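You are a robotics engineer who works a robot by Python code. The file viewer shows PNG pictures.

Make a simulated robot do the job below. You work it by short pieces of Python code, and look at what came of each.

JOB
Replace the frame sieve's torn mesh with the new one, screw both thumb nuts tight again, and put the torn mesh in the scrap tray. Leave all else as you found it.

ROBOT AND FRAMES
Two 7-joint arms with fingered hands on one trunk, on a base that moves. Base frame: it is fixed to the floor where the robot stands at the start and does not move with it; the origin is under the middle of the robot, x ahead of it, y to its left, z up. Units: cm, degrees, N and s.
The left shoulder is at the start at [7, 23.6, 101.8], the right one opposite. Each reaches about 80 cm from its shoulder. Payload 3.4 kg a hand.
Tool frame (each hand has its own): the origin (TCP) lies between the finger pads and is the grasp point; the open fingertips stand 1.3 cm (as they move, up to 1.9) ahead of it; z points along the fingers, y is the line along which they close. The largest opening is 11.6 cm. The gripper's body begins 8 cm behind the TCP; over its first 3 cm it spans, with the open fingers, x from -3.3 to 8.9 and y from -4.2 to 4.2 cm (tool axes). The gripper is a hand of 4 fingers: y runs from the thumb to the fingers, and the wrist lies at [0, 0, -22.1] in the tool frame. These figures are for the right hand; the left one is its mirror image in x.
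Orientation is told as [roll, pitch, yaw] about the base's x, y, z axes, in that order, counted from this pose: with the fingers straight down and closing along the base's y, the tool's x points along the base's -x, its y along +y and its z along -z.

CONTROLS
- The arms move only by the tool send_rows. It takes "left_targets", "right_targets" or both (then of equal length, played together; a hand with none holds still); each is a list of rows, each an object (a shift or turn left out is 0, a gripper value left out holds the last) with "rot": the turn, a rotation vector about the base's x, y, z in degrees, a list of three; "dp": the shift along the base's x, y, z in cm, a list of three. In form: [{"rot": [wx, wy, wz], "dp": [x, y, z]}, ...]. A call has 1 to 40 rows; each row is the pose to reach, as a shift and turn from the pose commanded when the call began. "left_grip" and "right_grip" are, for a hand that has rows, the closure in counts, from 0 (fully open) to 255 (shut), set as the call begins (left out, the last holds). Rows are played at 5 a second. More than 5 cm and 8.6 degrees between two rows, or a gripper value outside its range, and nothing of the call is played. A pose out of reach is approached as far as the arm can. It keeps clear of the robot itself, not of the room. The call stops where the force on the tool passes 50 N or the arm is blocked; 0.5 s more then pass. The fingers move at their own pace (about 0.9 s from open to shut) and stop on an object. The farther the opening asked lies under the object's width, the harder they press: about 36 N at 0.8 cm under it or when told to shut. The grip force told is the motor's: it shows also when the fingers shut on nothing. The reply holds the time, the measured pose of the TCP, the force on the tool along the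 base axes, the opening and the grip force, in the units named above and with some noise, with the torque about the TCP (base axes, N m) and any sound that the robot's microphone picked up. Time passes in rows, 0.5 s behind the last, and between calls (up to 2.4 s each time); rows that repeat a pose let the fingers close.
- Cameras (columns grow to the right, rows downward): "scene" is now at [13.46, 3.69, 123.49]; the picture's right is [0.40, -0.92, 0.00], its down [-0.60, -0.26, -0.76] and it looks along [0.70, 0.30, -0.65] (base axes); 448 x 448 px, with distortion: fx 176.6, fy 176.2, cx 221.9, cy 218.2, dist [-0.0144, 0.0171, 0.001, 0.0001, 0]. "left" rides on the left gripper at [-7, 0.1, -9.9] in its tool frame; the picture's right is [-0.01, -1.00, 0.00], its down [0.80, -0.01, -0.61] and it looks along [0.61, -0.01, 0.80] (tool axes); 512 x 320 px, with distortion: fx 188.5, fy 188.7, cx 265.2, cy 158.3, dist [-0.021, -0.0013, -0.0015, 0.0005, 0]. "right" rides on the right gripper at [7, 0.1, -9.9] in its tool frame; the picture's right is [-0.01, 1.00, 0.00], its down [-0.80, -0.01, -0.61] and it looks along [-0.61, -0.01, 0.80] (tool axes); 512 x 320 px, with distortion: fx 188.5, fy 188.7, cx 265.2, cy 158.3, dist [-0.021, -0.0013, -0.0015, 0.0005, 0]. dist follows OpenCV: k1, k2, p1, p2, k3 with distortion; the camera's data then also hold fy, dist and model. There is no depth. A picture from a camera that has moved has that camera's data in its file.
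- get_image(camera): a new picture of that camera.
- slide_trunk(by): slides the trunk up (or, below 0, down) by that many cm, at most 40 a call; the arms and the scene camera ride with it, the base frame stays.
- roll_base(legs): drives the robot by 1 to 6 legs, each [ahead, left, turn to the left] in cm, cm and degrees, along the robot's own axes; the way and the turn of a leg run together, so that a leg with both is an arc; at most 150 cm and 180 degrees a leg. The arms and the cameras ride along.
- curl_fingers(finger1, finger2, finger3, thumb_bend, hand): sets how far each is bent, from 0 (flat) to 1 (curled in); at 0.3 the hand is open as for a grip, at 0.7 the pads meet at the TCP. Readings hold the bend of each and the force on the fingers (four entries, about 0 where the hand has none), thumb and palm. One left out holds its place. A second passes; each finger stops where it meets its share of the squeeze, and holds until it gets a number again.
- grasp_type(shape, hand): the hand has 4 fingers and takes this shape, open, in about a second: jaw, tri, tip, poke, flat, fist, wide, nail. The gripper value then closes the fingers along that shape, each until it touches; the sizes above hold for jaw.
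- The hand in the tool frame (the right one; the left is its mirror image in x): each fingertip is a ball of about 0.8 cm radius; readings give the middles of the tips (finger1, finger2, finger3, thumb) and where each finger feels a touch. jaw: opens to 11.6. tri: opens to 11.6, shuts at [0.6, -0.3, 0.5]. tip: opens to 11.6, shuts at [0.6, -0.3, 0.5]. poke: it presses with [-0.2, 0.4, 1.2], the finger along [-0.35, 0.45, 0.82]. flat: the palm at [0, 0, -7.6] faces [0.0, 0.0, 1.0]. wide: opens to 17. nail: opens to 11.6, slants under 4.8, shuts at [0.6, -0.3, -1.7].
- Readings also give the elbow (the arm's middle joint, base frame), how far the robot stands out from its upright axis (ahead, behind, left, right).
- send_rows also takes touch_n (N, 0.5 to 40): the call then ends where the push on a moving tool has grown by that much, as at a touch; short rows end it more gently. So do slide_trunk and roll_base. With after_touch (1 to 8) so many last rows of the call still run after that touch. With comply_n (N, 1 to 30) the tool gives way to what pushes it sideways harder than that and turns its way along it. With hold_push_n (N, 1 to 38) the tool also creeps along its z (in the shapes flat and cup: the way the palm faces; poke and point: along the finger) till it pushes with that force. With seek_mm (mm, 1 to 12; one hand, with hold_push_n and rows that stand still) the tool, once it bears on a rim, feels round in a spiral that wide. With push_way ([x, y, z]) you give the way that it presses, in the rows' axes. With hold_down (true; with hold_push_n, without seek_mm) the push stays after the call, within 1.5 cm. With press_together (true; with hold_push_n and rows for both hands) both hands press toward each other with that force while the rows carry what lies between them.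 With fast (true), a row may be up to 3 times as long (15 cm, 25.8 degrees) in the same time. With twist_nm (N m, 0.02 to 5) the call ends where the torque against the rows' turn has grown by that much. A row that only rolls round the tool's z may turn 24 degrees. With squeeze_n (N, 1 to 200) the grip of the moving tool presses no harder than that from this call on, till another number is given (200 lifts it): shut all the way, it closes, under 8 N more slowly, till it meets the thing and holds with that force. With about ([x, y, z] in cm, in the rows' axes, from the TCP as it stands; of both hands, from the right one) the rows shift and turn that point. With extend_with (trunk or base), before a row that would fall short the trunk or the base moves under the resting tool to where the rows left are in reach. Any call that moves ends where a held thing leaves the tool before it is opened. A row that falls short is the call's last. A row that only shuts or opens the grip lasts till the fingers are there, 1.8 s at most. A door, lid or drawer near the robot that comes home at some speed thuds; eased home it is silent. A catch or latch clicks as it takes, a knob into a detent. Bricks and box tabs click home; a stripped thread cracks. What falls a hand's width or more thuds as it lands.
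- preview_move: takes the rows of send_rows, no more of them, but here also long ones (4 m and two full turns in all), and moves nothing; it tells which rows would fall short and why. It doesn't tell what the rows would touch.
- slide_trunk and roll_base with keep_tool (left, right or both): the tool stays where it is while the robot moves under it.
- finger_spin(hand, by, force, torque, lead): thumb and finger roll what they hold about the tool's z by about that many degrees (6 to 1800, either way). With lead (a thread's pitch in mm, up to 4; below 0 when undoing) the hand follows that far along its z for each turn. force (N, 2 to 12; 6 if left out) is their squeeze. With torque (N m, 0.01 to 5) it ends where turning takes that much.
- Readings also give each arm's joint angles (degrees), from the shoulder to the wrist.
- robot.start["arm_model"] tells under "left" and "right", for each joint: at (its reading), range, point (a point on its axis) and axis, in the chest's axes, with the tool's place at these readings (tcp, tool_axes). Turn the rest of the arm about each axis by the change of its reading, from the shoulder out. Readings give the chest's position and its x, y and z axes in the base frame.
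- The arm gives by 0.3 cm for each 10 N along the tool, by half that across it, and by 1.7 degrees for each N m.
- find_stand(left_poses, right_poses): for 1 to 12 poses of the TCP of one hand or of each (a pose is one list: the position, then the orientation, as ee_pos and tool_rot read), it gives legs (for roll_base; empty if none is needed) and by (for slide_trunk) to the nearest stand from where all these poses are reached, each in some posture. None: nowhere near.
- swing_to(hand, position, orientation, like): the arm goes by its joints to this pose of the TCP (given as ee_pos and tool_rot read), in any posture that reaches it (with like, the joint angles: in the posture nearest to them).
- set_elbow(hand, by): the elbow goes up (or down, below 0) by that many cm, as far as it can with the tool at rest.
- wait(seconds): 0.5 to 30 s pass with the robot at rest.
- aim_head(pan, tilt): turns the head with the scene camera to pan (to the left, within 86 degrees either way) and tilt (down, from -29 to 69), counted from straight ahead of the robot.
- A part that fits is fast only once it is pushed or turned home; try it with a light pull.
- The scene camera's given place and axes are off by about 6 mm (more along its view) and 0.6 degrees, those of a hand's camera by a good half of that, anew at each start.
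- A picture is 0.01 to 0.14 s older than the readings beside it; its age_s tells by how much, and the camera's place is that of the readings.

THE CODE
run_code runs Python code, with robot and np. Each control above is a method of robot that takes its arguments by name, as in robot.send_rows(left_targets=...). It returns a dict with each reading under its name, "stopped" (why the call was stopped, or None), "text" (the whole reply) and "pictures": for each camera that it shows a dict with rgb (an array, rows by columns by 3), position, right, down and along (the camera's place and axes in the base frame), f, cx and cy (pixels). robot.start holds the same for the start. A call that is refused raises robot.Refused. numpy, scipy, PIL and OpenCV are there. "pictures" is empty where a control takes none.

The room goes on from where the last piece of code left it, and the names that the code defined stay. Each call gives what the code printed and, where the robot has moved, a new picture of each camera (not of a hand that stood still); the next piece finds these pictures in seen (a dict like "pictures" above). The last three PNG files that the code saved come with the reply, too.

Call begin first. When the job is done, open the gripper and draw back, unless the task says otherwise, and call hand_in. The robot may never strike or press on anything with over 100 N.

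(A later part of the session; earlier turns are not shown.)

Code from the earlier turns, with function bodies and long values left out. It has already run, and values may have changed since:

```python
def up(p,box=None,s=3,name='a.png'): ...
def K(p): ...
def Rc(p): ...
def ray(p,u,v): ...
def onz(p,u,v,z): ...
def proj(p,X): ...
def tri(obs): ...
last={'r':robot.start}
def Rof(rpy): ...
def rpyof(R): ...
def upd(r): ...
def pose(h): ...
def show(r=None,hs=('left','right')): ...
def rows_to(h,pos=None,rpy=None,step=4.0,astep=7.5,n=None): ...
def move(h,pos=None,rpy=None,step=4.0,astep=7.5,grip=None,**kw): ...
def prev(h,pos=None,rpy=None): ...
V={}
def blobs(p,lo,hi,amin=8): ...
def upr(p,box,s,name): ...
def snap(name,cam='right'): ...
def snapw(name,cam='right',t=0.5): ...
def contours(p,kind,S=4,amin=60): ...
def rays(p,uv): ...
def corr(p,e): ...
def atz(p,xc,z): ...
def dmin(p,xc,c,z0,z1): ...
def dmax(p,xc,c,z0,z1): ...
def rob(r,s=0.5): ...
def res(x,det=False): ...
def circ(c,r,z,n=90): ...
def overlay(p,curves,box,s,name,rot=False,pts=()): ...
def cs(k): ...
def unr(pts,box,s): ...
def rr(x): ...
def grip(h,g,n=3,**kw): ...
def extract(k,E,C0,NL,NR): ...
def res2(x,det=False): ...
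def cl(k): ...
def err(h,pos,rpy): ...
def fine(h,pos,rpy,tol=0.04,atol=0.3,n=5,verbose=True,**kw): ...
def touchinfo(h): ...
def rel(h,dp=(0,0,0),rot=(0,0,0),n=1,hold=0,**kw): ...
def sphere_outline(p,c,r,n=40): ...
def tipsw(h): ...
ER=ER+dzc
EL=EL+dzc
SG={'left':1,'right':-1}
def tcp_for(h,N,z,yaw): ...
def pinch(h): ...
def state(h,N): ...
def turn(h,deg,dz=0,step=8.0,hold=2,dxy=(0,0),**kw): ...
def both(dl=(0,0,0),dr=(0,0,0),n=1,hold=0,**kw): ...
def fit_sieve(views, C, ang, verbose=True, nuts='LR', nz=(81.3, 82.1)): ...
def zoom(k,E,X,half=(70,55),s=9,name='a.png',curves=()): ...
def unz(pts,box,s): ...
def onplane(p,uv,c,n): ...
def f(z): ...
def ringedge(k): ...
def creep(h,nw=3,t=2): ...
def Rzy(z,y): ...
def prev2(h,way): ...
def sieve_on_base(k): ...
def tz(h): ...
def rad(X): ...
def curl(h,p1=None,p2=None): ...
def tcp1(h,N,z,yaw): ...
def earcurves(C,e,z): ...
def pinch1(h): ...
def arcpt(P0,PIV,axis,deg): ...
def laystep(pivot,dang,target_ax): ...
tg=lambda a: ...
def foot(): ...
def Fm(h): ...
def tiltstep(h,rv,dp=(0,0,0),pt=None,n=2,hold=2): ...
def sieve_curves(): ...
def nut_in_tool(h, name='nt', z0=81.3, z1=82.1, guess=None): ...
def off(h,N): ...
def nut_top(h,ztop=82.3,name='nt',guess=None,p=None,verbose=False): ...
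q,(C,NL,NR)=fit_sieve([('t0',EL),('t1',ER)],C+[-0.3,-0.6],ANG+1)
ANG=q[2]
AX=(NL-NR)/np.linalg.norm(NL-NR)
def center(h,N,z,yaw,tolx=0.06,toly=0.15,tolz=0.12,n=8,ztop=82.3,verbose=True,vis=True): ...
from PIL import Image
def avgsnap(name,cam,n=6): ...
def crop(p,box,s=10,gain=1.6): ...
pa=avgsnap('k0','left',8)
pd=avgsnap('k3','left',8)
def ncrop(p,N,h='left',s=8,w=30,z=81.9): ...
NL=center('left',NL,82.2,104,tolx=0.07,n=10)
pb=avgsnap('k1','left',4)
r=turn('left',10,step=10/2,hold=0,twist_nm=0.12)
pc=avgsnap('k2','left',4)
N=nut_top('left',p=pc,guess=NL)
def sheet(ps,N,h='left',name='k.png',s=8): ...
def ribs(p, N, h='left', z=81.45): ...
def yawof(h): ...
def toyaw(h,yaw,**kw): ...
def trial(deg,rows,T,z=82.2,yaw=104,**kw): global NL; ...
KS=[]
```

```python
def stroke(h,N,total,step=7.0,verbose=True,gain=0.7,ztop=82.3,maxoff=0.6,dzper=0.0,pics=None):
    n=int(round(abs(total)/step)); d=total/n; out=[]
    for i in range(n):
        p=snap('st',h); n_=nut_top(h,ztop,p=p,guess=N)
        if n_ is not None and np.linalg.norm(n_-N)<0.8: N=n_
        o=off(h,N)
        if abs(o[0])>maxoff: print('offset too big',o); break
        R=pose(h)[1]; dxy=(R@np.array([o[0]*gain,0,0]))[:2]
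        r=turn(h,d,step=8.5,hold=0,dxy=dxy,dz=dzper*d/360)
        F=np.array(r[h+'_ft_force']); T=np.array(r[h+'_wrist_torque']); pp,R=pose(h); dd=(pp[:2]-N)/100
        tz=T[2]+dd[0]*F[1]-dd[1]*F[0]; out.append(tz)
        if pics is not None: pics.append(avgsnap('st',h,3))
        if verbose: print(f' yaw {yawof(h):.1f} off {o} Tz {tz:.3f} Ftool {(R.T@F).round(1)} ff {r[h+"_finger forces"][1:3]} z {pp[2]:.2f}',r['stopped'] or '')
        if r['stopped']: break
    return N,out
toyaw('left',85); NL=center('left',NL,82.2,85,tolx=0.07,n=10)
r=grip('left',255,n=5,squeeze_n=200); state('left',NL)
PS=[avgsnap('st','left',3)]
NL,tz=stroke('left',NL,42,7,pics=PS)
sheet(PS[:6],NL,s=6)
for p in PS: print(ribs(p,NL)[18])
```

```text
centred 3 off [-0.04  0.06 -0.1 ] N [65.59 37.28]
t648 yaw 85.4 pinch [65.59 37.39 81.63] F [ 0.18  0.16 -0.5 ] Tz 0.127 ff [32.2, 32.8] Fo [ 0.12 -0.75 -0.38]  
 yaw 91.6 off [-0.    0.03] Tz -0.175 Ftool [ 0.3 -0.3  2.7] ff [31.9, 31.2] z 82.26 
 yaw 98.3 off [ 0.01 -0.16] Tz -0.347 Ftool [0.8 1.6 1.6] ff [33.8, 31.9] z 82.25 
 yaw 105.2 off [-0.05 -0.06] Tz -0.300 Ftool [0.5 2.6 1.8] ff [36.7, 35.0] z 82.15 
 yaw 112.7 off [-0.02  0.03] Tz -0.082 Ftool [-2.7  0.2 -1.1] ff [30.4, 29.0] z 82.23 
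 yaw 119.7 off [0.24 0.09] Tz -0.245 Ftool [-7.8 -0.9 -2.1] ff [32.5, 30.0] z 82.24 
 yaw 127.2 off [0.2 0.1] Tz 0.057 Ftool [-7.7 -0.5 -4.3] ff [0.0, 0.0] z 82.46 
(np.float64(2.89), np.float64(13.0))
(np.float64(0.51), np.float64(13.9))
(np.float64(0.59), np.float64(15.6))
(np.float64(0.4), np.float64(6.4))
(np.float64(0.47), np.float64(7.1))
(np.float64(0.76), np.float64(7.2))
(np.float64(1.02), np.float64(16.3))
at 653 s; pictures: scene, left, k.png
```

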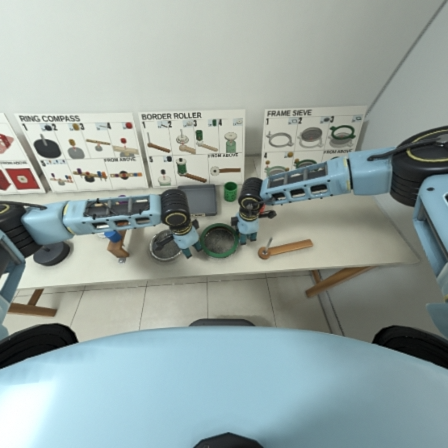

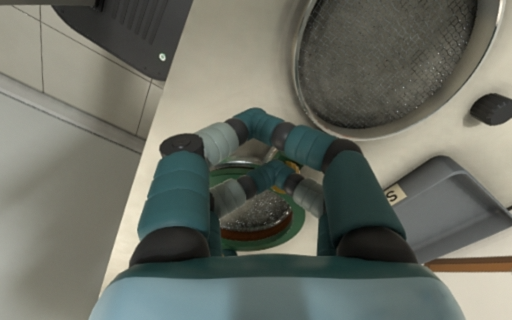

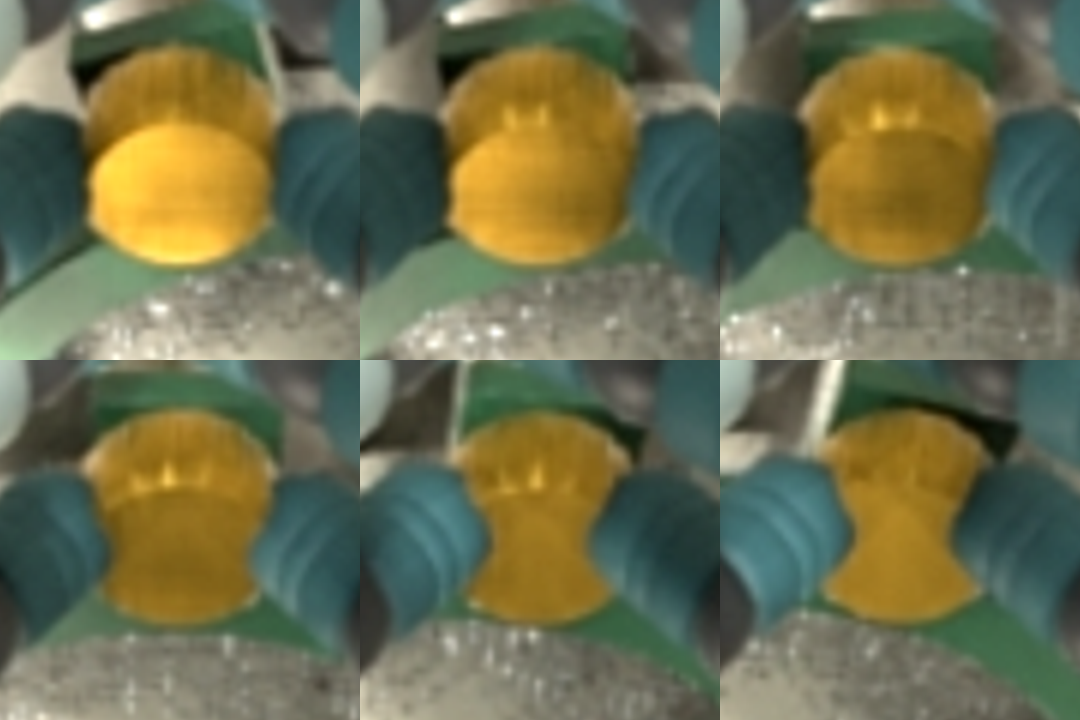

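```python
r=upd(robot.wait(seconds=0.5)); print(r['text'])
p=avgsnap('sl','left',3); crop(p,(200,100,340,240),s=6).save('a.png')
r=grip('left',165,n=4); touchinfo('left'); touchinfo('right')
r=rel('left',dp=(0,0,2),n=2)
p=avgsnap('sl2','left',3); crop(p,(200,100,340,240),s=6).save('b.png')
print(nut_top('left',p=p,guess=NL),NL)
```

```text
clock: 653.6
left_ee_pos: [64.67, 38.78, 82.29]
left_tool_rot: [-0.4, 0.1, 127.3]
left_ft_force: [-0.6, 2.0, 0.1]
left_mean force: [-1.29, 1.89, 1.29]
left_wrist_torque: [0.0, 0.02, 0.03]
left_width: 0.0
left_finger_force: 35.8
left_shape: jaw
left_bend: [0.71, 0.71, 0.71, 0.7]
left_finger forces: [0.0, 0.1, 0.1, 0.0, 0.0, 0.0]
left_fingertips: [[-1.93, 0.54, 0.52], [1.88, 0.74, 0.46], [1.9, -0.43, 0.42], [-1.97, -0.28, 0.45]]
left_joint angles: [67.3, 42.1, -91.3, 116.5, 66.8, -82.9, -66.7]
left_elbow: [54.63, 67.13, 109.4]
right_ee_pos: [70.03, 19.69, 80.83]
right_tool_rot: [-0.1, 0.1, 102.0]
right_ft_force: [3.6, -2.6, 2.4]
right_mean force: [3.64, -2.59, 1.78]
right_wrist_torque: [0.05, 0.01, -0.25]
right_width: 0.5
right_finger_force: 20.0
right_shape: jaw
right_bend: [0.71, 0.68, 0.66, 0.76]
right_finger forces: [0.1, 16.7, 22.3, 0.0, 0.0, 0.1]
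right_fingertips: [[1.91, 0.47, 0.48], [-1.88, 1.22, 0.3], [-1.85, -1.49, 0.22], [1.82, 0.07, 0.02]]
right_touch: [-, [-1.71, 1.13, 0.27], [-1.98, -1.5, 0.4], -]
right_joint angles: [96.5, 21.6, -124.5, 98.5, -88.5, 57.5, 62.7]
right_elbow: [60.28, -4.13, 119.31]
trunk travel left (down, up): [-68.5, 25.5]
robot x, y, heading: [26.64, 26.97, 0.0]
stands out: [48.4, 26.3, 45.9, 38.6]
chest position: [27.12, 27.36, 117.93]
chest axes: [[1.0, 0.0003, -0.0028], [-0.0003, 1.0, -0.0002], [0.0028, 0.0002, 1.0]]
head pan, tilt: [0.1, 55.0]
stops so far: 1, the hardest at 88 N
  ff [0.1, 0.1, 0.0, 0.1, 0.0, 0.0] tips [[-1.93, 2.83, 0.56], [1.83, 2.85, 0.44], [1.87, -2.92, 0.54], [-1.82, -2.93, 0.58]] mean [-1.03, 0.49, 0.07]
  ff [0.1, 15.6, 16.8, 0.1, 0.0, 0.0] tips [[1.91, 0.47, 0.48], [-1.88, 1.25, 0.26], [-1.85, -1.49, 0.22], [1.79, 0.02, 0.01]] mean [1.83, -0.84, 2.04]
  touch tool [None, [-1.94, 1.07, 0.27], [-1.97, -1.3, 0.33], None] world [None, [68.46, 21.55, 80.55], [70.76, 22.09, 80.49], None]
[66.58 36.96] [65.65 37.25]
at 656 s; pictures: scene, left, a.png, b.png
```

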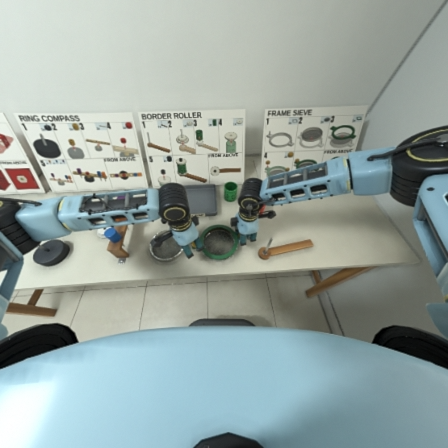

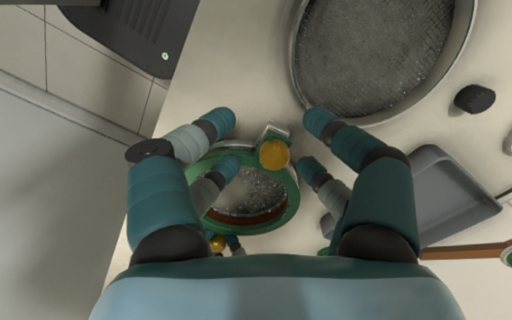

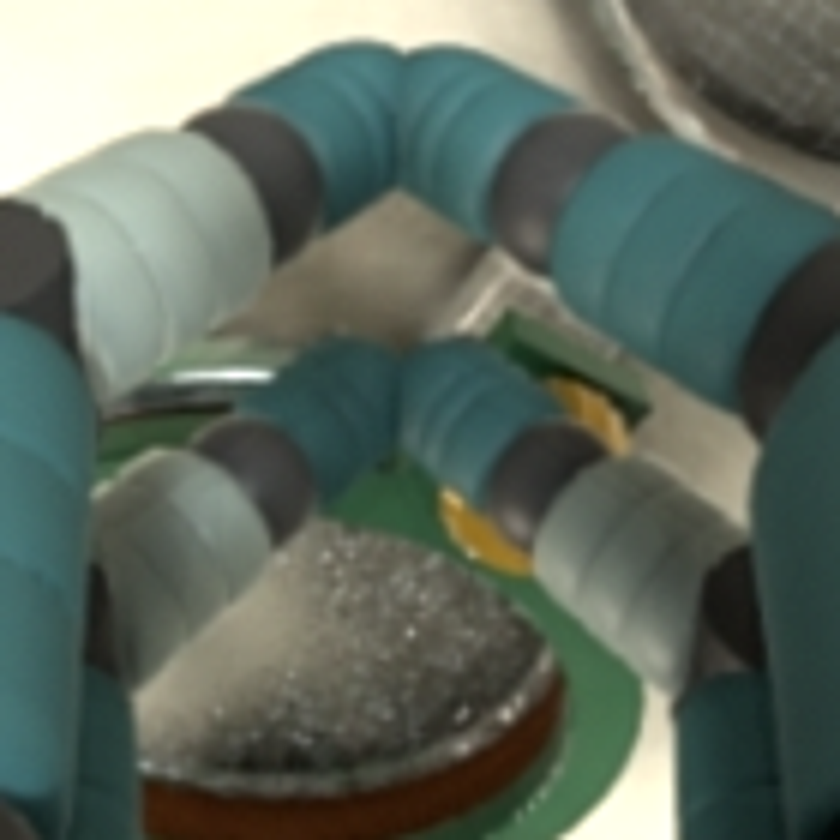

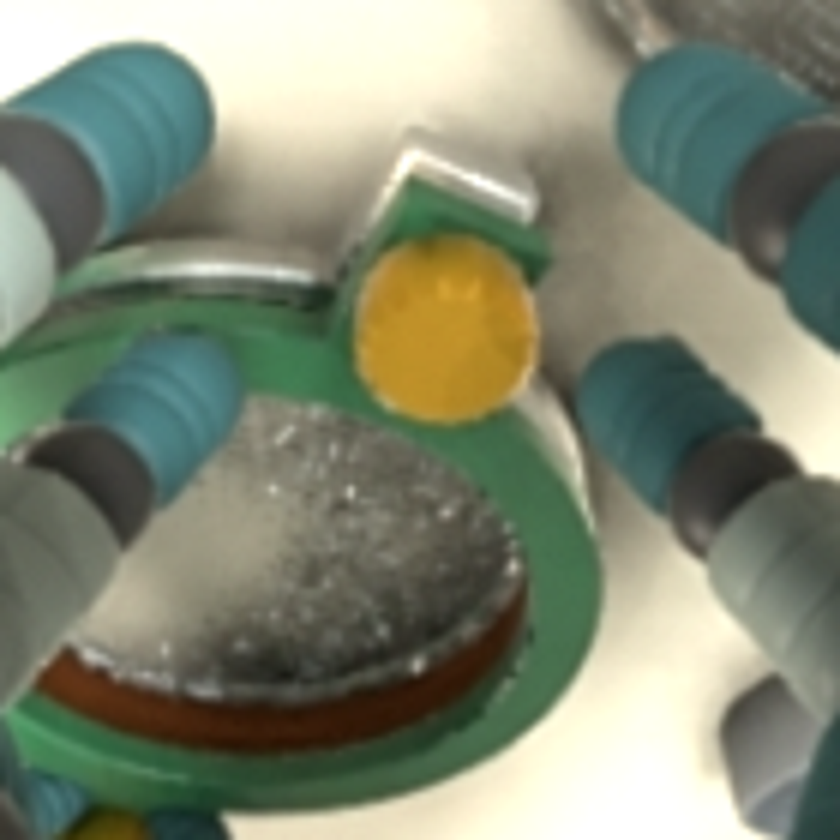

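```python
toyaw('left',102)
r=grip('right',165,n=4); touchinfo('right')
snapw('l1','left'); snap('r1','right')
NLg=np.array([66.58,36.96]); 
nl=nut_top('left',p=V['l1'],guess=NLg,verbose=True); nr=nut_top('right',p=V['r1'],guess=np.array([69.7,21.0]),verbose=True)
print(nl,nr,np.linalg.norm(nl-nr))
print(pinch('right'),pinch('left'))
```

```text
ff [0.1, 0.1, 0.0, 0.0, 0.0, 0.0] tips [[1.94, 2.92, 0.38], [-1.92, 2.87, 0.47], [-1.91, -2.81, 0.38], [1.8, -2.78, 0.49]] mean [0.44, 0.15, 0.5]
87 0.02250003758732544
100 0.02004871070401626
[66.63 37.07] [69.88 20.61] 16.780361813544474
[69.44 21.69 80.32] [65.77 37.33 83.87]
at 660 s; pictures: scene, right, left
```

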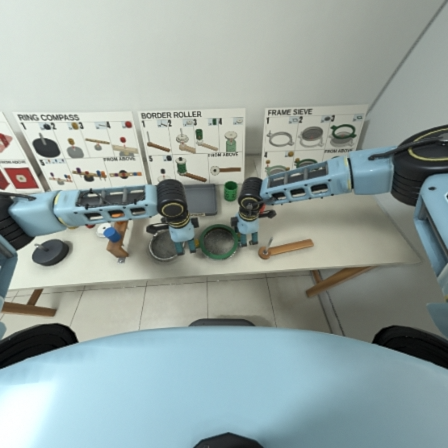

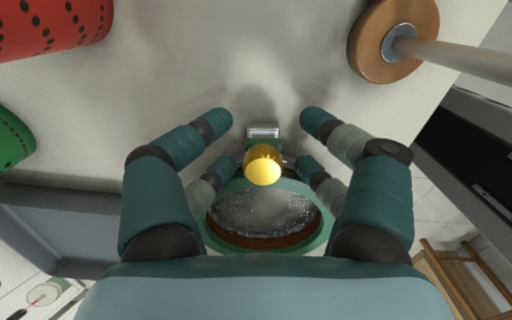

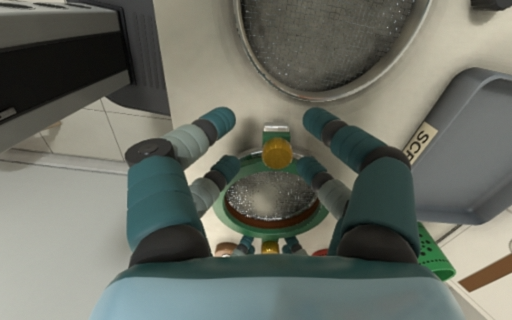

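```python
def setgeo(L,R_):
    global C,NL,NR,AX,ANG
    C=(L+R_)/2; AX=(L-R_)/np.linalg.norm(L-R_); NL=C+8.345*AX; NR=C-8.345*AX; ANG=np.degrees(np.arctan2(-AX[0],AX[1])); print('C',C,'ANG',ANG)
setgeo(nl,nr)
T=tcp_for('right',C-8.0*AX,80.85,90+ANG); move('right',T,[0,0,90+ANG]); fine('right',T,[0,0,90+ANG],tol=0.1,atol=0.6,n=4,verbose=False)
r=grip('right',255,n=5,squeeze_n=25); touchinfo('right')
def avgread(h,n=4):
    tp=[];tc=[];Tz=[];F=[];ff=[]
    for i in range(n):
        r=upd(robot.wait(seconds=0.5)); tp.append(r[h+'_fingertips']); Tz.append(r[h+'_wrist_torque']); F.append(r[h+'_mean force']); ff.append(r[h+'_finger forces'])
        t=r.get(h+'_touch')
        if t and t[1] is not None and t[2] is not None: tc.append([t[1],t[2]])
    return np.mean(tp,0),(np.mean(tc,0) if tc else None),np.mean(Tz,0),pose(h)[1].T@np.mean(F,0),np.mean(ff,0)
NL=nl
move('left',tcp_for('left',NL,84.2,102),[0,0,102]); move('left',tcp_for('left',NL,82.2,102),[0,0,102])
for yaw in (70,85,100,115,130):
    toyaw('left',yaw); NL=center('left',NL,82.2,yaw,tolx=0.08,n=8,verbose=False)
    grip('left',255,n=6,squeeze_n=10)
    tp,tc,Tq,F,ff=avgread('left',3)
    print(yaw,'half',((tp[1,1]-tp[2,1])/2).round(2),'tips',tp[1:3].round(2).tolist(),'touch',None if tc is None else tc.round(2).tolist(),'Tz',Tq[2].round(3),'F',F.round(1),'ff',ff[1:3].round(1),'z',pose('left')[0][2])
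    grip('left',168,n=4)
```

```text
C [68.26 28.84] ANG 11.167311110005748
  ff [0.0, 21.7, 21.7, 0.1, 0.1, 0.1] tips [[1.75, 0.67, 0.6], [-1.91, 1.77, 0.44], [-1.86, -1.74, 0.41], [1.91, -0.33, 0.31]] mean [-0.18, 0.11, -0.41]
  touch tool [None, [-1.94, 1.15, 0.41], [-1.81, -1.26, 0.25], None] world [None, [68.69, 20.92, 80.4], [71.08, 21.28, 80.56], None]
70 half 1.82 tips [[1.93, 1.79, 0.36], [1.89, -1.85, 0.45]] touch [[1.88, 1.23, 0.38], [1.82, -1.31, 0.43]] Tz -0.033 F [ 0.3 -0.4  0.6] ff [8.2 8.6] z 82.33
85 half 1.82 tips [[1.85, 1.8, 0.42], [1.92, -1.83, 0.42]] touch [[1.99, 1.28, 0.39], [1.98, -1.19, 0.43]] Tz -0.013 F [-1.2  0.2  0.8] ff [8.9 8.5] z 82.27
100 half 1.82 tips [[1.86, 1.93, 0.37], [1.8, -1.7, 0.31]] touch [[1.88, 1.3, 0.42], [1.81, -1.17, 0.38]] Tz -0.03 F [-0.1 -0.5  0.8] ff [8.7 8.9] z 82.11
115 half 1.83 tips [[1.86, 1.88, 0.34], [1.9, -1.78, 0.39]] touch [[1.93, 1.32, 0.4], [1.99, -1.23, 0.4]] Tz -0.003 F [-0.9  0.3  1. ] ff [7.7 7.7] z 82.21
130 half 1.83 tips [[1.87, 1.87, 0.42], [1.89, -1.79, 0.35]] touch [[1.93, 1.29, 0.41], [1.78, -1.29, 0.39]] Tz -0.02 F [0.3 0.6 0.7] ff [8.7 8.1] z 82.21
at 713 s; pictures: scene, right, left
```

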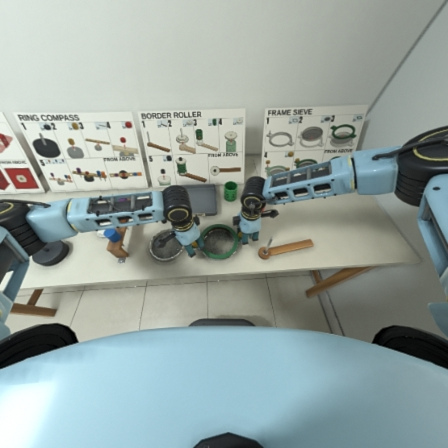

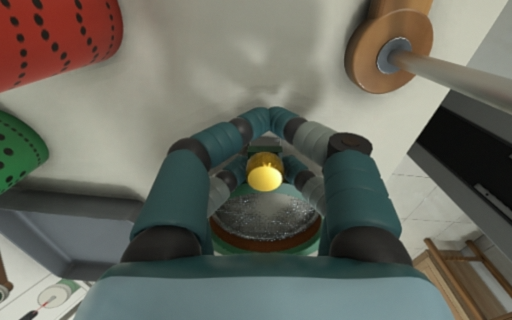

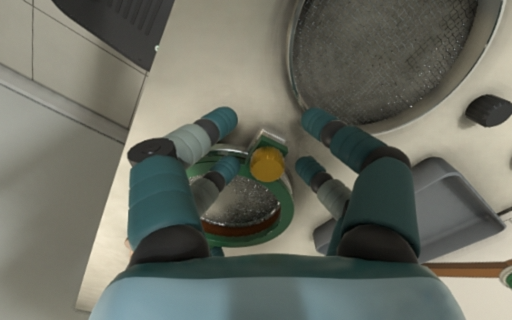

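```python
def stroke(h,N,total,step=7.0,verbose=True,gain=0.7,ztop=82.3,maxoff=0.45,dzper=0.0,pics=None,minhalf=1.45,maxF=6.0,**kw):
    n=int(round(abs(total)/step)); d=total/n; out=[]
    for i in range(n):
        p=snap('st',h); n_=nut_top(h,ztop,p=p,guess=N)
        if n_ is not None and np.linalg.norm(n_-N)<0.8: N=n_
        o=off(h,N)
        if abs(o[0])>maxoff: print('offset too big',o); break
        R=pose(h)[1]; dxy=(R@np.array([o[0]*gain,0,0]))[:2]
        r=turn(h,d,step=8.5,hold=0,dxy=dxy,dz=dzper*d/360,**kw)
        F=np.array(r[h+'_ft_force']); T=np.array(r[h+'_wrist_torque']); pp,R=pose(h); dd=(pp[:2]-N)/100
        tz=T[2]+dd[0]*F[1]-dd[1]*F[0]; out.append(tz); tp=np.array(r[h+'_fingertips']); half=(tp[1,1]-tp[2,1])/2
        if pics is not None: pics.append(avgsnap('st',h,3))
        t=r.get(h+'_touch')
        if verbose: print(f' yaw {yawof(h):.1f} off {o} Tz {tz:.3f} Ft {(R.T@F).round(1)} ff {r[h+"_finger forces"][1:3]} z {pp[2]:.2f} half {half:.2f} tips {tp[1:3].tolist()} touch {t[1:3] if t else None}',r['stopped'] or '')
        if r['stopped'] or half<minhalf or abs((R.T@F)[0])>maxF: print('  end early'); break
    return N,out
toyaw('left',85); NL=center('left',NL,82.15,85,tolx=0.07,n=10)
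r=grip('left',255,n=6,squeeze_n=12); state('left',NL)
PS=[avgsnap('st','left',3)]
NL,tz=stroke('left',NL,30,6,pics=PS)
sheet(PS[:6],NL,s=6)
grip('left',168,n=4)
```

```text
centred 0 off [-0.02  0.08  0.  ] N [66.72 36.96]
t720 yaw 85.1 pinch [66.73 37.02 81.84] F [-0.02 -0.07 -0.61] Tz 0.050 ff [10.5, 10.4] Fo [-0.03  0.19 -1.29]  
 yaw 91.0 off [ 0.09 -0.05] Tz -0.036 Ft [-0.5 -0.3  1.3] ff [10.2, 10.0] z 82.30 half 1.78 tips [[1.9, 1.78, 0.43], [1.89, -1.78, 0.36]] touch [[1.78, 1.36, 0.46], [1.89, -1.14, 0.43]] 
 yaw 96.7 off [-0.04 -0.08] Tz -0.087 Ft [-1.   0.2  1.1] ff [10.6, 10.2] z 82.34 half 1.78 tips [[1.9, 1.78, 0.43], [1.89, -1.78, 0.36]] touch [[1.93, 1.23, 0.31], [1.94, -1.2, 0.42]] 
 yaw 103.0 off [-0.09  0.03] Tz -0.069 Ft [0.1 1.  1.5] ff [11.8, 11.0] z 82.26 half 1.78 tips [[1.9, 1.78, 0.43], [1.89, -1.78, 0.36]] touch [[1.94, 1.22, 0.41], [1.75, -1.23, 0.38]] 
 yaw 109.0 off [0.12 0.08] Tz -0.082 Ft [-4.   0.8  0.8] ff [11.1, 9.6] z 82.23 half 1.77 tips [[1.9, 1.78, 0.43], [1.86, -1.77, 0.41]] touch [[1.96, 1.29, 0.38], [2.04, -1.17, 0.42]] 
 yaw 114.8 off [0.17 0.02] Tz -0.179 Ft [-5.8 -0.3 -2.4] ff [13.2, 10.6] z 82.20 half 1.77 tips [[1.9, 1.78, 0.43], [1.86, -1.77, 0.41]] touch [[2.04, 1.3, 0.36], [1.98, -1.17, 0.4]]
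at 725 s; pictures: scene, left, k.png
```

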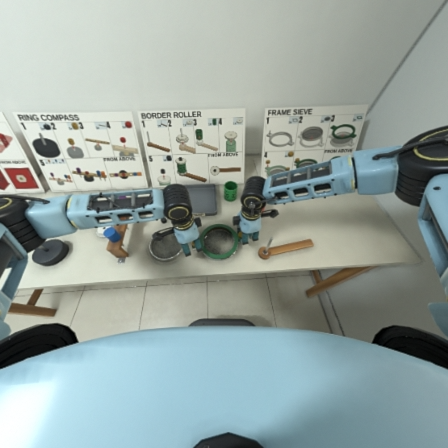

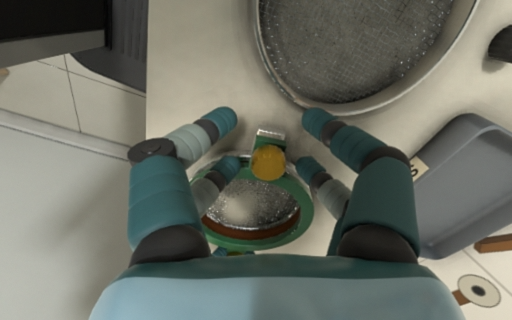

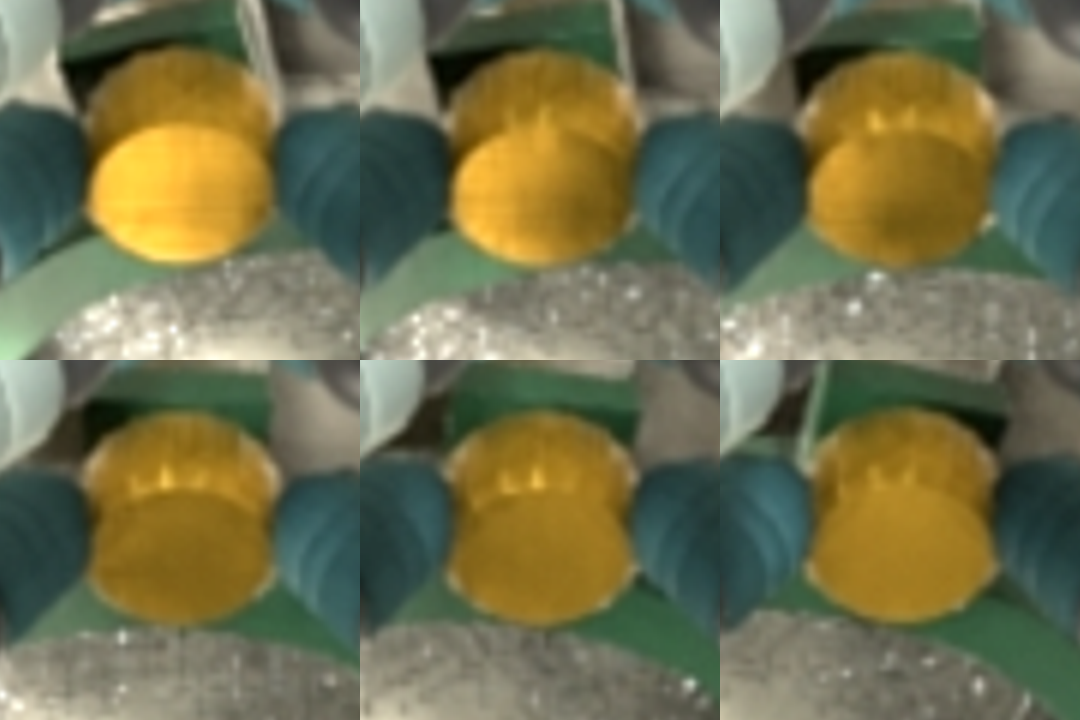

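```python
def stroke(h,N,total,step=8.0,verbose=True,kF=0.02,ztop=82.3,dzper=0.0,pics=None,minhalf=1.45,maxF=8.0,**kw):
    n=int(np.ceil(abs(total)/step)); d=total/n; out=[]
    for i in range(n):
        F=np.array(last['r'][h+'_ft_force']); dxy=np.clip(F[:2]*kF,-0.15,0.15); dz=float(np.clip(F[2]*kF,-0.1,0.1))
        r=turn(h,d,step=8.5,hold=0,dxy=dxy,dz=dz+dzper*d/360,**kw)
        p=snap('st',h); n_=nut_top(h,ztop,p=p,guess=N)
        if n_ is not None and np.linalg.norm(n_-N)<0.8: N=n_
        o=off(h,N)
        F=np.array(r[h+'_ft_force']); T=np.array(r[h+'_wrist_torque']); pp,R=pose(h); dd=(pp[:2]-N)/100
        tz=T[2]+dd[0]*F[1]-dd[1]*F[0]; out.append(tz); tp=np.array(r[h+'_fingertips']); half=(tp[1,1]-tp[2,1])/2
        if pics is not None: pics.append(avgsnap('st',h,3))
        if verbose: print(f' yaw {yawof(h):.1f} off {o} Tz {tz:.3f} Ft {(R.T@F).round(1)} ff {r[h+"_finger forces"][1:3]} z {pp[2]:.2f} half {half:.2f} N {N}',r['stopped'] or '')
        if r['stopped'] or half<minhalf or np.linalg.norm(F)>maxF or abs(o[0])>0.55: print('  end early'); break
    return N,out
toyaw('left',102); NL=center('left',NL,82.15,102,tolx=0.07,n=10); H0=avgsnap('h0','left',8)
toyaw('left',58); NL=center('left',NL,82.15,58,tolx=0.07,n=10)
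r=grip('left',255,n=6,squeeze_n=15); state('left',NL)
NL,tz=stroke('left',NL,88,8)
grip('left',168,n=4)
toyaw('left',102); NL=center('left',NL,82.15,102,tolx=0.07,n=10); H1=avgsnap('h1','left',8)
sheet([H0,H1],NL)
```

```text
centred 4 off [-0.02 -0.01  0.08] N [66.77 36.84]
 centred 0 off [ 0.04 -0.14 -0.06] N [66.79 36.73]
t736 yaw 58.1 pinch [66.72 36.84 81.68] F [ 0.33 -0.22  0.24] Tz 0.072 ff [12.4, 13.7] Fo [-0.2  -0.08 -1.17]  
 yaw 65.5 off [0.21 0.18] Tz -0.126 Ft [0.7 0.3 1.7] ff [12.6, 12.4] z 82.02 half 1.73 N [66.56 36.77] 
 yaw 73.7 off [0.07 0.02] Tz -0.243 Ft [-0.6 -0.1 -0.4] ff [14.1, 14.0] z 82.04 half 1.73 N [66.55 36.86] 
 yaw 81.6 off [0.3  0.14] Tz -0.070 Ft [-4.   2.   1.3] ff [14.5, 11.1] z 82.09 half 1.66 N [66.52 36.7 ] 
 yaw 89.5 off [0.64 0.15] Tz -0.153 Ft [-6.4  1.4 -1.8] ff [16.0, 11.6] z 82.18 half 1.66 N [66.58 36.45] 
  end early
 centred 1 off [ 0.05 -0.11  0.04] N [66.74 36.88]
at 742 s; pictures: scene, left, k.png
```

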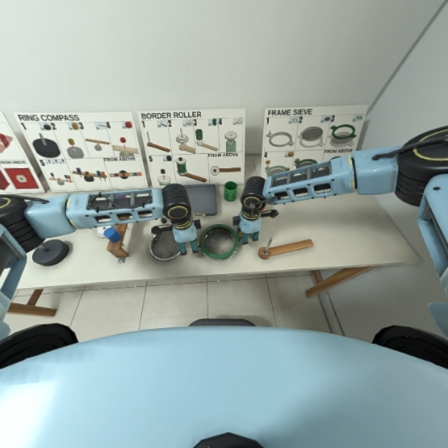

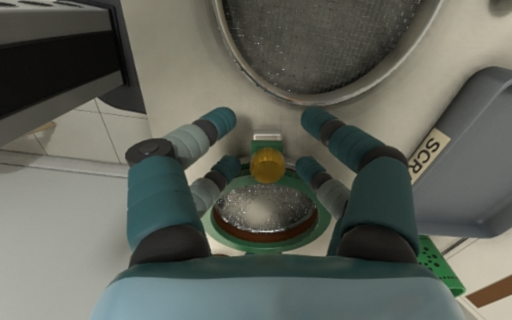

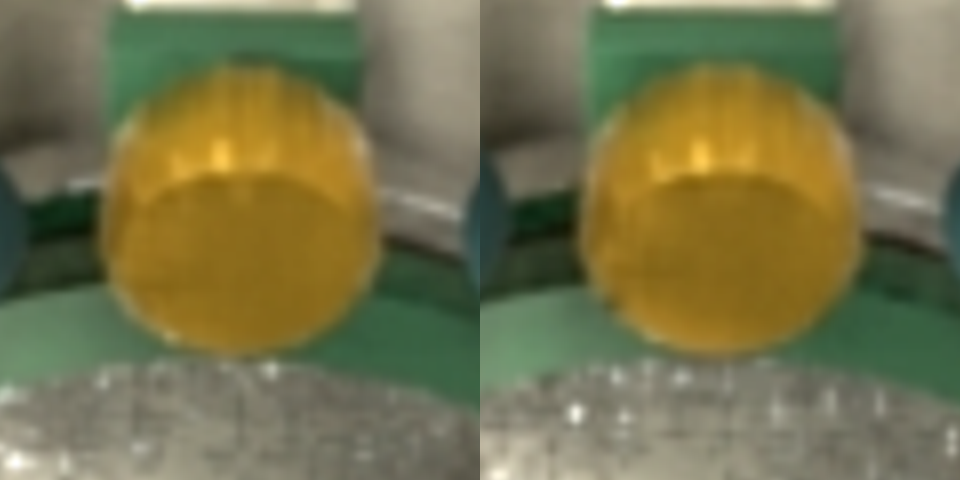

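```python
def series(h,N,n=5):
    for i in range(n):
        r=upd(robot.wait(seconds=0.5)); pp,R=pose(h); F=np.array(r[h+'_ft_force']); tp=np.array(r[h+'_fingertips'])
        print('   T',r[h+'_wrist_torque'],'Ft',(R.T@F).round(1),'ff',r[h+'_finger forces'][1:3],'half',((tp[1,1]-tp[2,1])/2).round(2),'yaw',r[h+'_tool_rot'][2],'| R T',r['right_wrist_torque'],r['right_ft_force'])
r=grip('left',255,n=5,squeeze_n=200); series('left',NL,5)
r=turn('left',6,hold=0); print(r['left_wrist_torque']); series('left',NL,5)
print(off('left',nut_top('left',guess=NL)))
r=turn('left',-6,hold=0); print(r['left_wrist_torque']); series('left',NL,5)
print(off('left',nut_top('left',guess=NL)))
grip('left',168,n=4)
```

```text
T [0.04, 0.04, -0.07] Ft [0.7 0.2 1.4] ff [32.2, 32.0] half 1.69 yaw 101.6 | R T [-0.01, 0.03, -0.01] [0.5, 0.0, -0.4]
   T [0.03, -0.01, -0.1] Ft [-0.2  1.   2.8] ff [32.4, 31.9] half 1.69 yaw 101.6 | R T [0.0, -0.01, 0.03] [0.2, -0.4, -0.7]
   T [0.03, -0.01, -0.1] Ft [-0.6  0.6  0.7] ff [32.2, 31.9] half 1.69 yaw 101.6 | R T [-0.04, 0.01, -0.01] [0.6, 0.6, -1.6]
   T [0.07, 0.01, -0.09] Ft [0.3 0.6 2.4] ff [32.4, 31.8] half 1.69 yaw 101.6 | R T [-0.01, 0.01, 0.0] [0.3, 0.4, -1.2]
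   T [0.01, -0.01, -0.06] Ft [-0.4  0.   1.5] ff [32.4, 31.9] half 1.69 yaw 101.6 | R T [-0.01, -0.01, -0.02] [0.9, -0.4, -1.2]
[0.04, 0.03, -0.01]
   T [0.05, -0.01, 0.0] Ft [-3.9  0.4  0.9] ff [31.8, 30.7] half 1.69 yaw 108.0 | R T [-0.03, 0.02, -0.02] [0.6, -2.2, -1.4]
   T [0.03, -0.04, -0.02] Ft [-4.  -0.2  0.5] ff [31.8, 30.6] half 1.69 yaw 108.0 | R T [-0.01, -0.02, 0.01] [0.8, -3.8, -1.2]
   T [0.05, 0.01, -0.02] Ft [-4.6  0.7  1. ] ff [31.8, 30.6] half 1.69 yaw 108.0 | R T [0.0, 0.0, 0.0] [1.4, -3.5, -1.0]
   T [0.04, -0.03, -0.03] Ft [-4.6 -0.3  1.2] ff [31.8, 30.6] half 1.69 yaw 108.0 | R T [0.0, -0.01, -0.04] [0.7, -3.1, -0.2]
   T [0.05, -0.02, 0.0] Ft [-4.   0.5  0.9] ff [31.8, 30.6] half 1.69 yaw 108.0 | R T [0.0, 0.01, 0.0] [0.4, -3.7, -1.3]
[ 0.08 -0.14]
[0.03, 0.0, 0.23]
   T [0.03, -0.04, 0.23] Ft [-4.7 -0.8  0.4] ff [30.9, 33.8] half 1.69 yaw 102.4 | R T [-0.01, 0.01, 0.02] [-0.1, -4.3, -0.1]
   T [0.05, 0.0, 0.24] Ft [-4.4 -1.2  0.7] ff [30.8, 33.7] half 1.69 yaw 102.4 | R T [0.0, 0.04, -0.03] [0.0, -4.9, -0.9]
   T [0.01, 0.02, 0.26] Ft [-3.9 -1.2  0.8] ff [30.9, 33.6] half 1.69 yaw 102.4 | R T [-0.01, 0.0, 0.02] [0.6, -4.0, -0.8]
   T [0.05, 0.0, 0.24] Ft [-3.6 -0.8 -0.2] ff [31.0, 33.7] half 1.69 yaw 102.4 | R T [-0.04, 0.01, 0.0] [0.5, -3.8, -1.4]
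   T [0.03, 0.0, 0.21] Ft [-3.5 -0.8  0.7] ff [31.0, 33.7] half 1.69 yaw 102.4 | R T [-0.08, -0.03, 0.02] [0.0, -4.6, -0.5]
[ 0.37 -0.1 ]
at 756 s; pictures: scene
```

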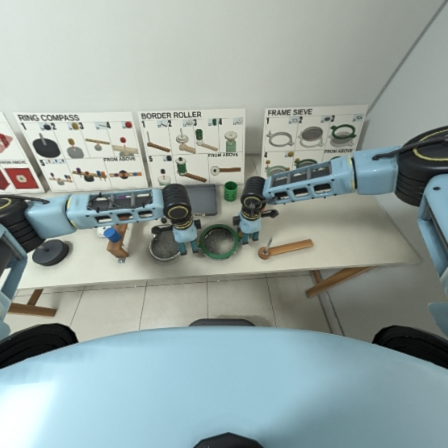

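```python
def trial(deg,rows,T,z=82.1,yaw=102,hold=3,sq=200,**kw):
    global NL
    grip('left',168,n=3); toyaw('left',yaw)
    NL=center('left',NL,z,yaw,tolx=0.07,n=10,verbose=False)
    p=avgsnap('k0','left',4); KS.append(p)
    r=grip('left',255,n=5,squeeze_n=sq); t0=r['left_wrist_torque'][2]; y0=yawof('left')
    N=nut_top('left',guess=NL); o0=off('left',N)
    if T is not None: kw['twist_nm']=max(0.02,T+t0*np.sign(deg))
    r=turn('left',deg,step=abs(deg)/rows+1e-6,hold=hold,**kw)
    N=nut_top('left',guess=NL); tp=np.array(r['left_fingertips'])
    print(f'T {T} base {t0} end {r["left_wrist_torque"][2]} dyaw {yawof("left")-y0:.1f} off {o0} -> {off("left",N)} F {r["left_ft_force"]} FR {r["right_ft_force"]} half {(tp[1,1]-tp[2,1])/2:.2f}',r['stopped'])
KS=[]
trial(9,5,0.45)
trial(9,5,0.3)
trial(9,5,0.6)
grip('left',168,n=3); toyaw('left',102); NL=center('left',NL,82.1,102,tolx=0.07,n=10,verbose=False); KS.append(avgsnap('k0','left',4)); sheet(KS,NL)
```

```text
T 0.45 base -0.1 end -0.08 dyaw 9.1 off [ 0.   -0.22] -> [ 0.23 -0.05] F [-0.8, 4.1, -1.3] FR [1.1, -2.3, -2.6] half 1.62 None
T 0.3 base -0.09 end -0.09 dyaw 9.2 off [-0.14  0.03] -> [0.54 0.04] F [-1.1, 4.0, 0.2] FR [1.5, -2.7, -1.0] half 1.65 None
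T 0.6 base -0.12 end -0.1 dyaw 9.1 off [-0.11 -0.2 ] -> [ 0.39 -0.22] F [-1.3, 3.7, 0.2] FR [1.7, -4.3, -1.2] half 1.69 None
at 792 s; pictures: scene, left, k.png
```

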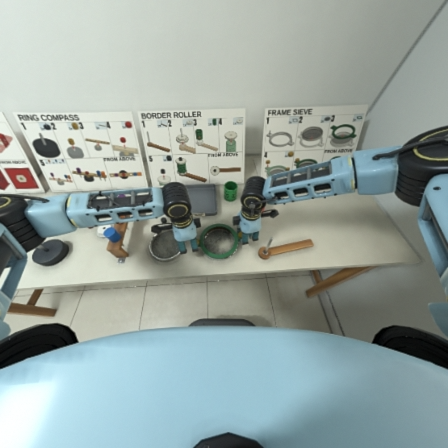

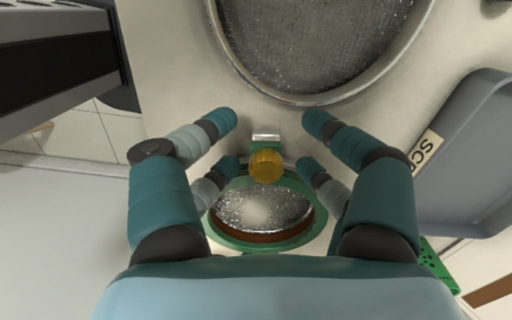

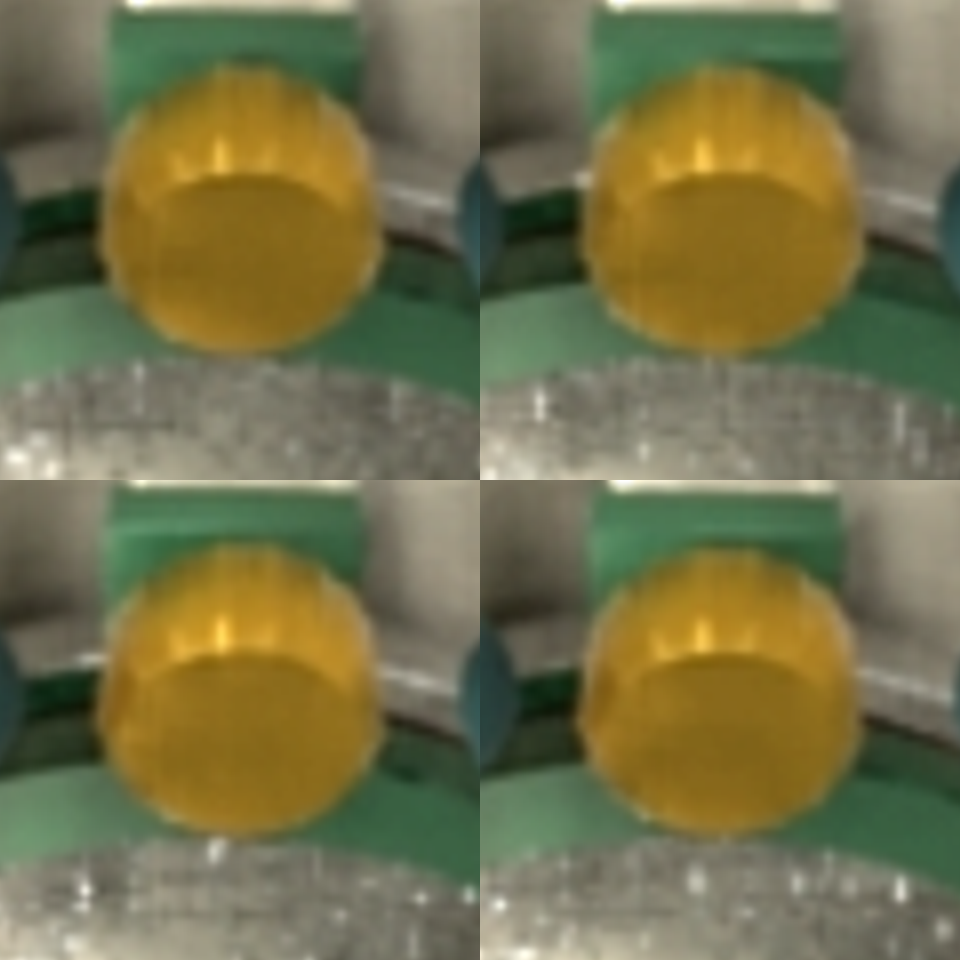

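```python
def fturn(h,deg,rows,dz=0,hold=0,**kw):
    p,R=pose(h); ab=R@np.array([SG[h]*1.9,0,0.45])
    rr=[{'dp':[0,0,dz*(i+1)/rows],'rot':[0,0,deg*(i+1)/rows]} for i in range(rows)]; rr+=[rr[-1]]*hold
    if abs(deg)/rows>8.5: kw['fast']=True
    return upd(robot.send_rows(**{h+'_targets':rr},about=ab.tolist(),**kw))
def rep(h,N,tag=''):
    r=last['r']; n_=nut_top(h,guess=N); tp=np.array(r[h+'_fingertips']); R=pose(h)[1]; o='left' if h=='right' else 'right'
    N=N if n_ is None else n_
    print(f'{tag} yaw {yawof(h):.1f} off {off(h,N)} Tz {r[h+"_wrist_torque"][2]} Ft {(R.T@np.array(r[h+"_ft_force"])).round(1)} ff {r[h+"_finger forces"][1:3]} half {(tp[1,1]-tp[2,1])/2:.2f} z {pose(h)[0][2]:.2f} Fo {r[o+"_ft_force"]} N {N}',r['stopped'] or '',[l for l in r['text'].split('\n') if 'hear' in l or 'sound' in l or 'micro' in l])
    return N
KS=KS[-1:]
toyaw('left',82); NL=center('left',NL,82.1,82,tolx=0.06,n=10)
grip('left',255,n=4,squeeze_n=200); NL=rep('left',NL,'closed')
fturn('left',40,2); NL=rep('left',NL,'turned')
grip('left',168,n=3); toyaw('left',102); NL=center('left',NL,82.1,102,tolx=0.07,n=10,verbose=False); KS.append(avgsnap('k0','left',4)); sheet(KS,NL)
```

```text
centred 3 off [0.   0.03 0.06] N [66.91 36.89]
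closed yaw 81.8 off [0.04 0.01] Tz -0.03 Ft [-3.   0.7  0.2] ff [30.8, 30.3] half 1.69 z 82.12 Fo [-0.1, -2.4, -2.0] N [66.92 36.83]  []
turned yaw 121.4 off [ 0.02 -0.07] Tz -0.01 Ft [-0.5 -0.4  1. ] ff [31.4, 31.4] half 1.69 z 82.12 Fo [1.1, -0.8, -1.3] N [66.95 36.95]  []
at 806 s; pictures: scene, k.png
```

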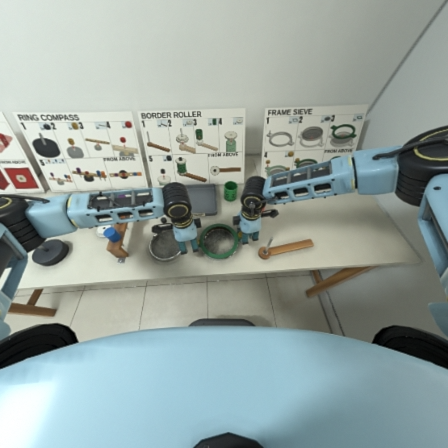

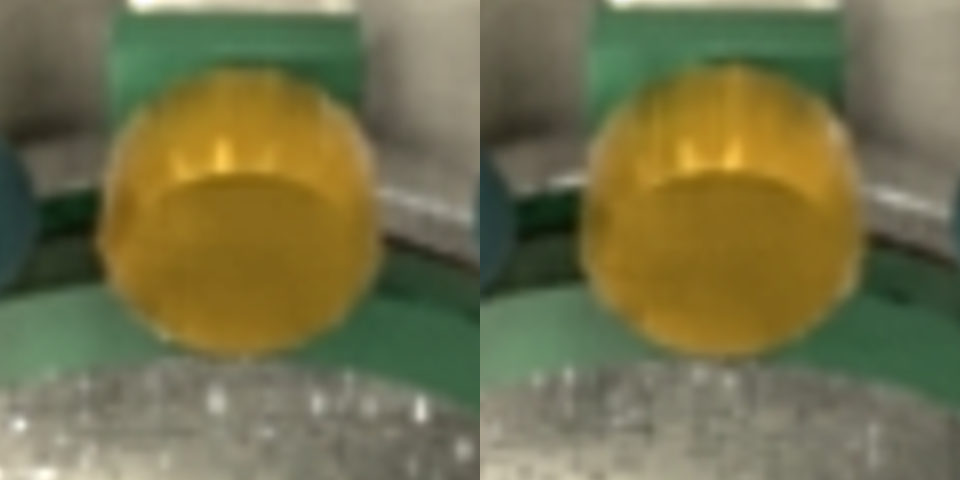

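```python
TURN={'L':40,'R':0}
toyaw('left',62); NL=center('left',NL,82.1,62,tolx=0.07,n=10)
grip('left',255,n=4,squeeze_n=200); NL=rep('left',NL,'closed')
fturn('left',60,3); NL=rep('left',NL,'turned'); TURN['L']+=60
grip('left',168,n=3)
def nut_xyz(h,ps,N,z0):
    zs=np.array([z0-0.3,z0,z0+0.3]); E=[[nut_top(h,z,p=p,guess=N) for p in ps] for z in zs]
    if any(e is None for r_ in E for e in r_): return None
    E=np.array(E); sl=(E[2]-E[0])/0.6; e0=E[1]
    A=(sl-sl.mean(0)).ravel(); b=(e0-e0.mean(0)).ravel(); dz=-(A@b)/(A@A)
    return np.r_[(e0+sl*dz).mean(0),z0+dz]
print(prev2('left',[(tcp_for('left',NL,82.1,y),[0,0,y]) for y in (100,70,45,100,150,205)]))
toyaw('left',48); NL=center('left',NL,82.1,48,tolx=0.07,n=10); pa=snapw('a','left')
grip('left',255,n=5,squeeze_n=15); NL=rep('left',NL,'closed')
for k in range(4):
    fturn('left',40,5); NL=rep('left',NL,'turned'); TURN['L']+=40
    if abs(off('left',NL)[0])>0.5: break
grip('left',168,n=3); pb=snapw('b','left')
print(nut_xyz('left',[pa,pb],NL,82.3),TURN)
```

```text
centred 9 off [-0.02 -0.09 -0.03] N [65.41 36.02]
closed yaw 61.8 off [ 0.08 -0.18] Tz 0.03 Ft [-1.3  0.2 -3.1] ff [30.5, 32.7] half 1.73 z 81.88 Fo [0.9, -1.1, -1.7] N [65.34 35.96]  []
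turned yaw 122.1 off [-0.8  -1.23] Tz -0.03 Ft [ 8.9 -3.  -1. ] ff [0.0, 0.1] half 0.86 z 82.52 Fo [-3.3, 8.5, -0.6] N [65.85 37.16]  []
every row is in reach
left fingertips at the last pose, as now bent (base frame): [[63.8, 33.7, 80.5], [67.2, 35.3, 80.5], [65.0, 39.9, 80.7], [61.4, 38.7, 80.6]]
 centred 3 off [ 0.02  0.05 -0.07] N [65.85 37.16]
closed yaw 48.3 off [0.77 0.08] Tz 0.04 Ft [-0.  -0.5  0.6] ff [0.0, 0.0] half 0.31 z 82.13 Fo [0.1, 0.5, 3.9] N [65.42 36.68]  []
turned yaw 88.3 off [0.49 0.51] Tz 0.0 Ft [-0.3 -0.8  1.5] ff [0.0, 0.1] half 0.31 z 81.99 Fo [0.6, 0.9, 3.8] N [65.42 36.68]  []
turned yaw 128.1 off [-0.5   1.93] Tz -0.02 Ft [-0.3 -0.2 -0.5] ff [0.0, 0.1] half 0.31 z 82.13 Fo [1.5, 0.1, 5.0] N [64.01 36.48]  []
turned yaw 168.1 off [-1.89  1.68] Tz 0.02 Ft [ 1.3 -1.2  0.7] ff [0.1, 0.0] half 0.31 z 82.04 Fo [0.4, -0.5, 2.8] N [63.66 35.87]  []
None {'L': 220, 'R': 0}
at 839 s; pictures: scene, right, left
```

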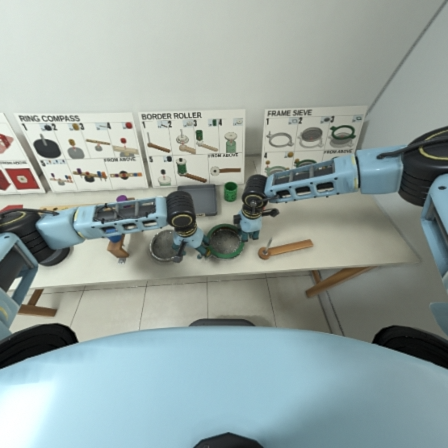

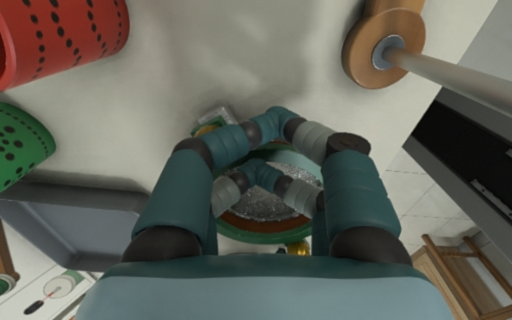

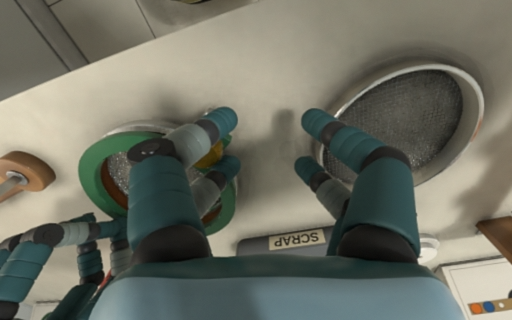

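```python
r=upd(robot.wait(seconds=0.5)); print(r['text'])
crop(snap('rr','right'),(150,60,380,280),s=4).save('a.png')
crop(snap('ss','scene'),(130,190,320,290),s=5,gain=1.0).save('b.png')
```

```text
clock: 840.0
left_ee_pos: [63.97, 37.53, 82.04]
left_tool_rot: [0.0, -0.3, 168.0]
left_ft_force: [0.5, 0.0, 0.0]
left_mean force: [0.5, 0.18, 0.06]
left_wrist_torque: [0.02, 0.02, -0.01]
left_width: 3.94
left_finger_force: 0.0
left_shape: jaw
left_bend: [0.57, 0.56, 0.57, 0.56]
left_finger forces: [0.0, 0.1, 0.1, 0.0, 0.1, 0.1]
left_fingertips: [[-1.89, 2.74, 0.46], [1.87, 2.84, 0.5], [1.91, -2.67, 0.56], [-1.8, -2.74, 0.4]]
left_joint angles: [61.9, 39.6, -86.3, 115.6, 64.4, -86.5, -25.9]
left_elbow: [54.02, 66.09, 107.07]
right_ee_pos: [70.25, 19.19, 81.7]
right_tool_rot: [-0.1, -0.8, 101.8]
right_ft_force: [0.5, 0.3, 3.2]
right_mean force: [0.49, 0.06, 5.05]
right_wrist_torque: [0.0, 0.01, -0.02]
right_width: 0.13
right_finger_force: 25.0
right_shape: jaw
right_bend: [0.7, 0.77, 0.72, 0.78]
right_finger forces: [0.1, 0.1, 0.1, 0.0, 0.0, 0.0]
right_fingertips: [[1.92, 0.73, 0.46], [-1.84, -0.32, -0.46], [-1.91, -0.59, 0.12], [1.82, 0.44, -0.11]]
right_joint angles: [97.4, 23.8, -124.0, 99.7, -87.9, 57.6, 61.5]
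right_elbow: [59.84, -5.08, 119.72]
trunk travel left (down, up): [-68.5, 25.5]
robot x, y, heading: [26.63, 26.97, 0.0]
stands out: [48.3, 26.3, 45.0, 39.6]
chest position: [27.05, 27.29, 117.87]
chest axes: [[1.0, 0.0003, -0.0024], [-0.0003, 1.0, -0.0002], [0.0024, 0.0002, 1.0]]
head pan, tilt: [0.1, 55.0]
stops so far: 1, the hardest at 88 N
at 840 s; pictures: scene, a.png, b.png
```

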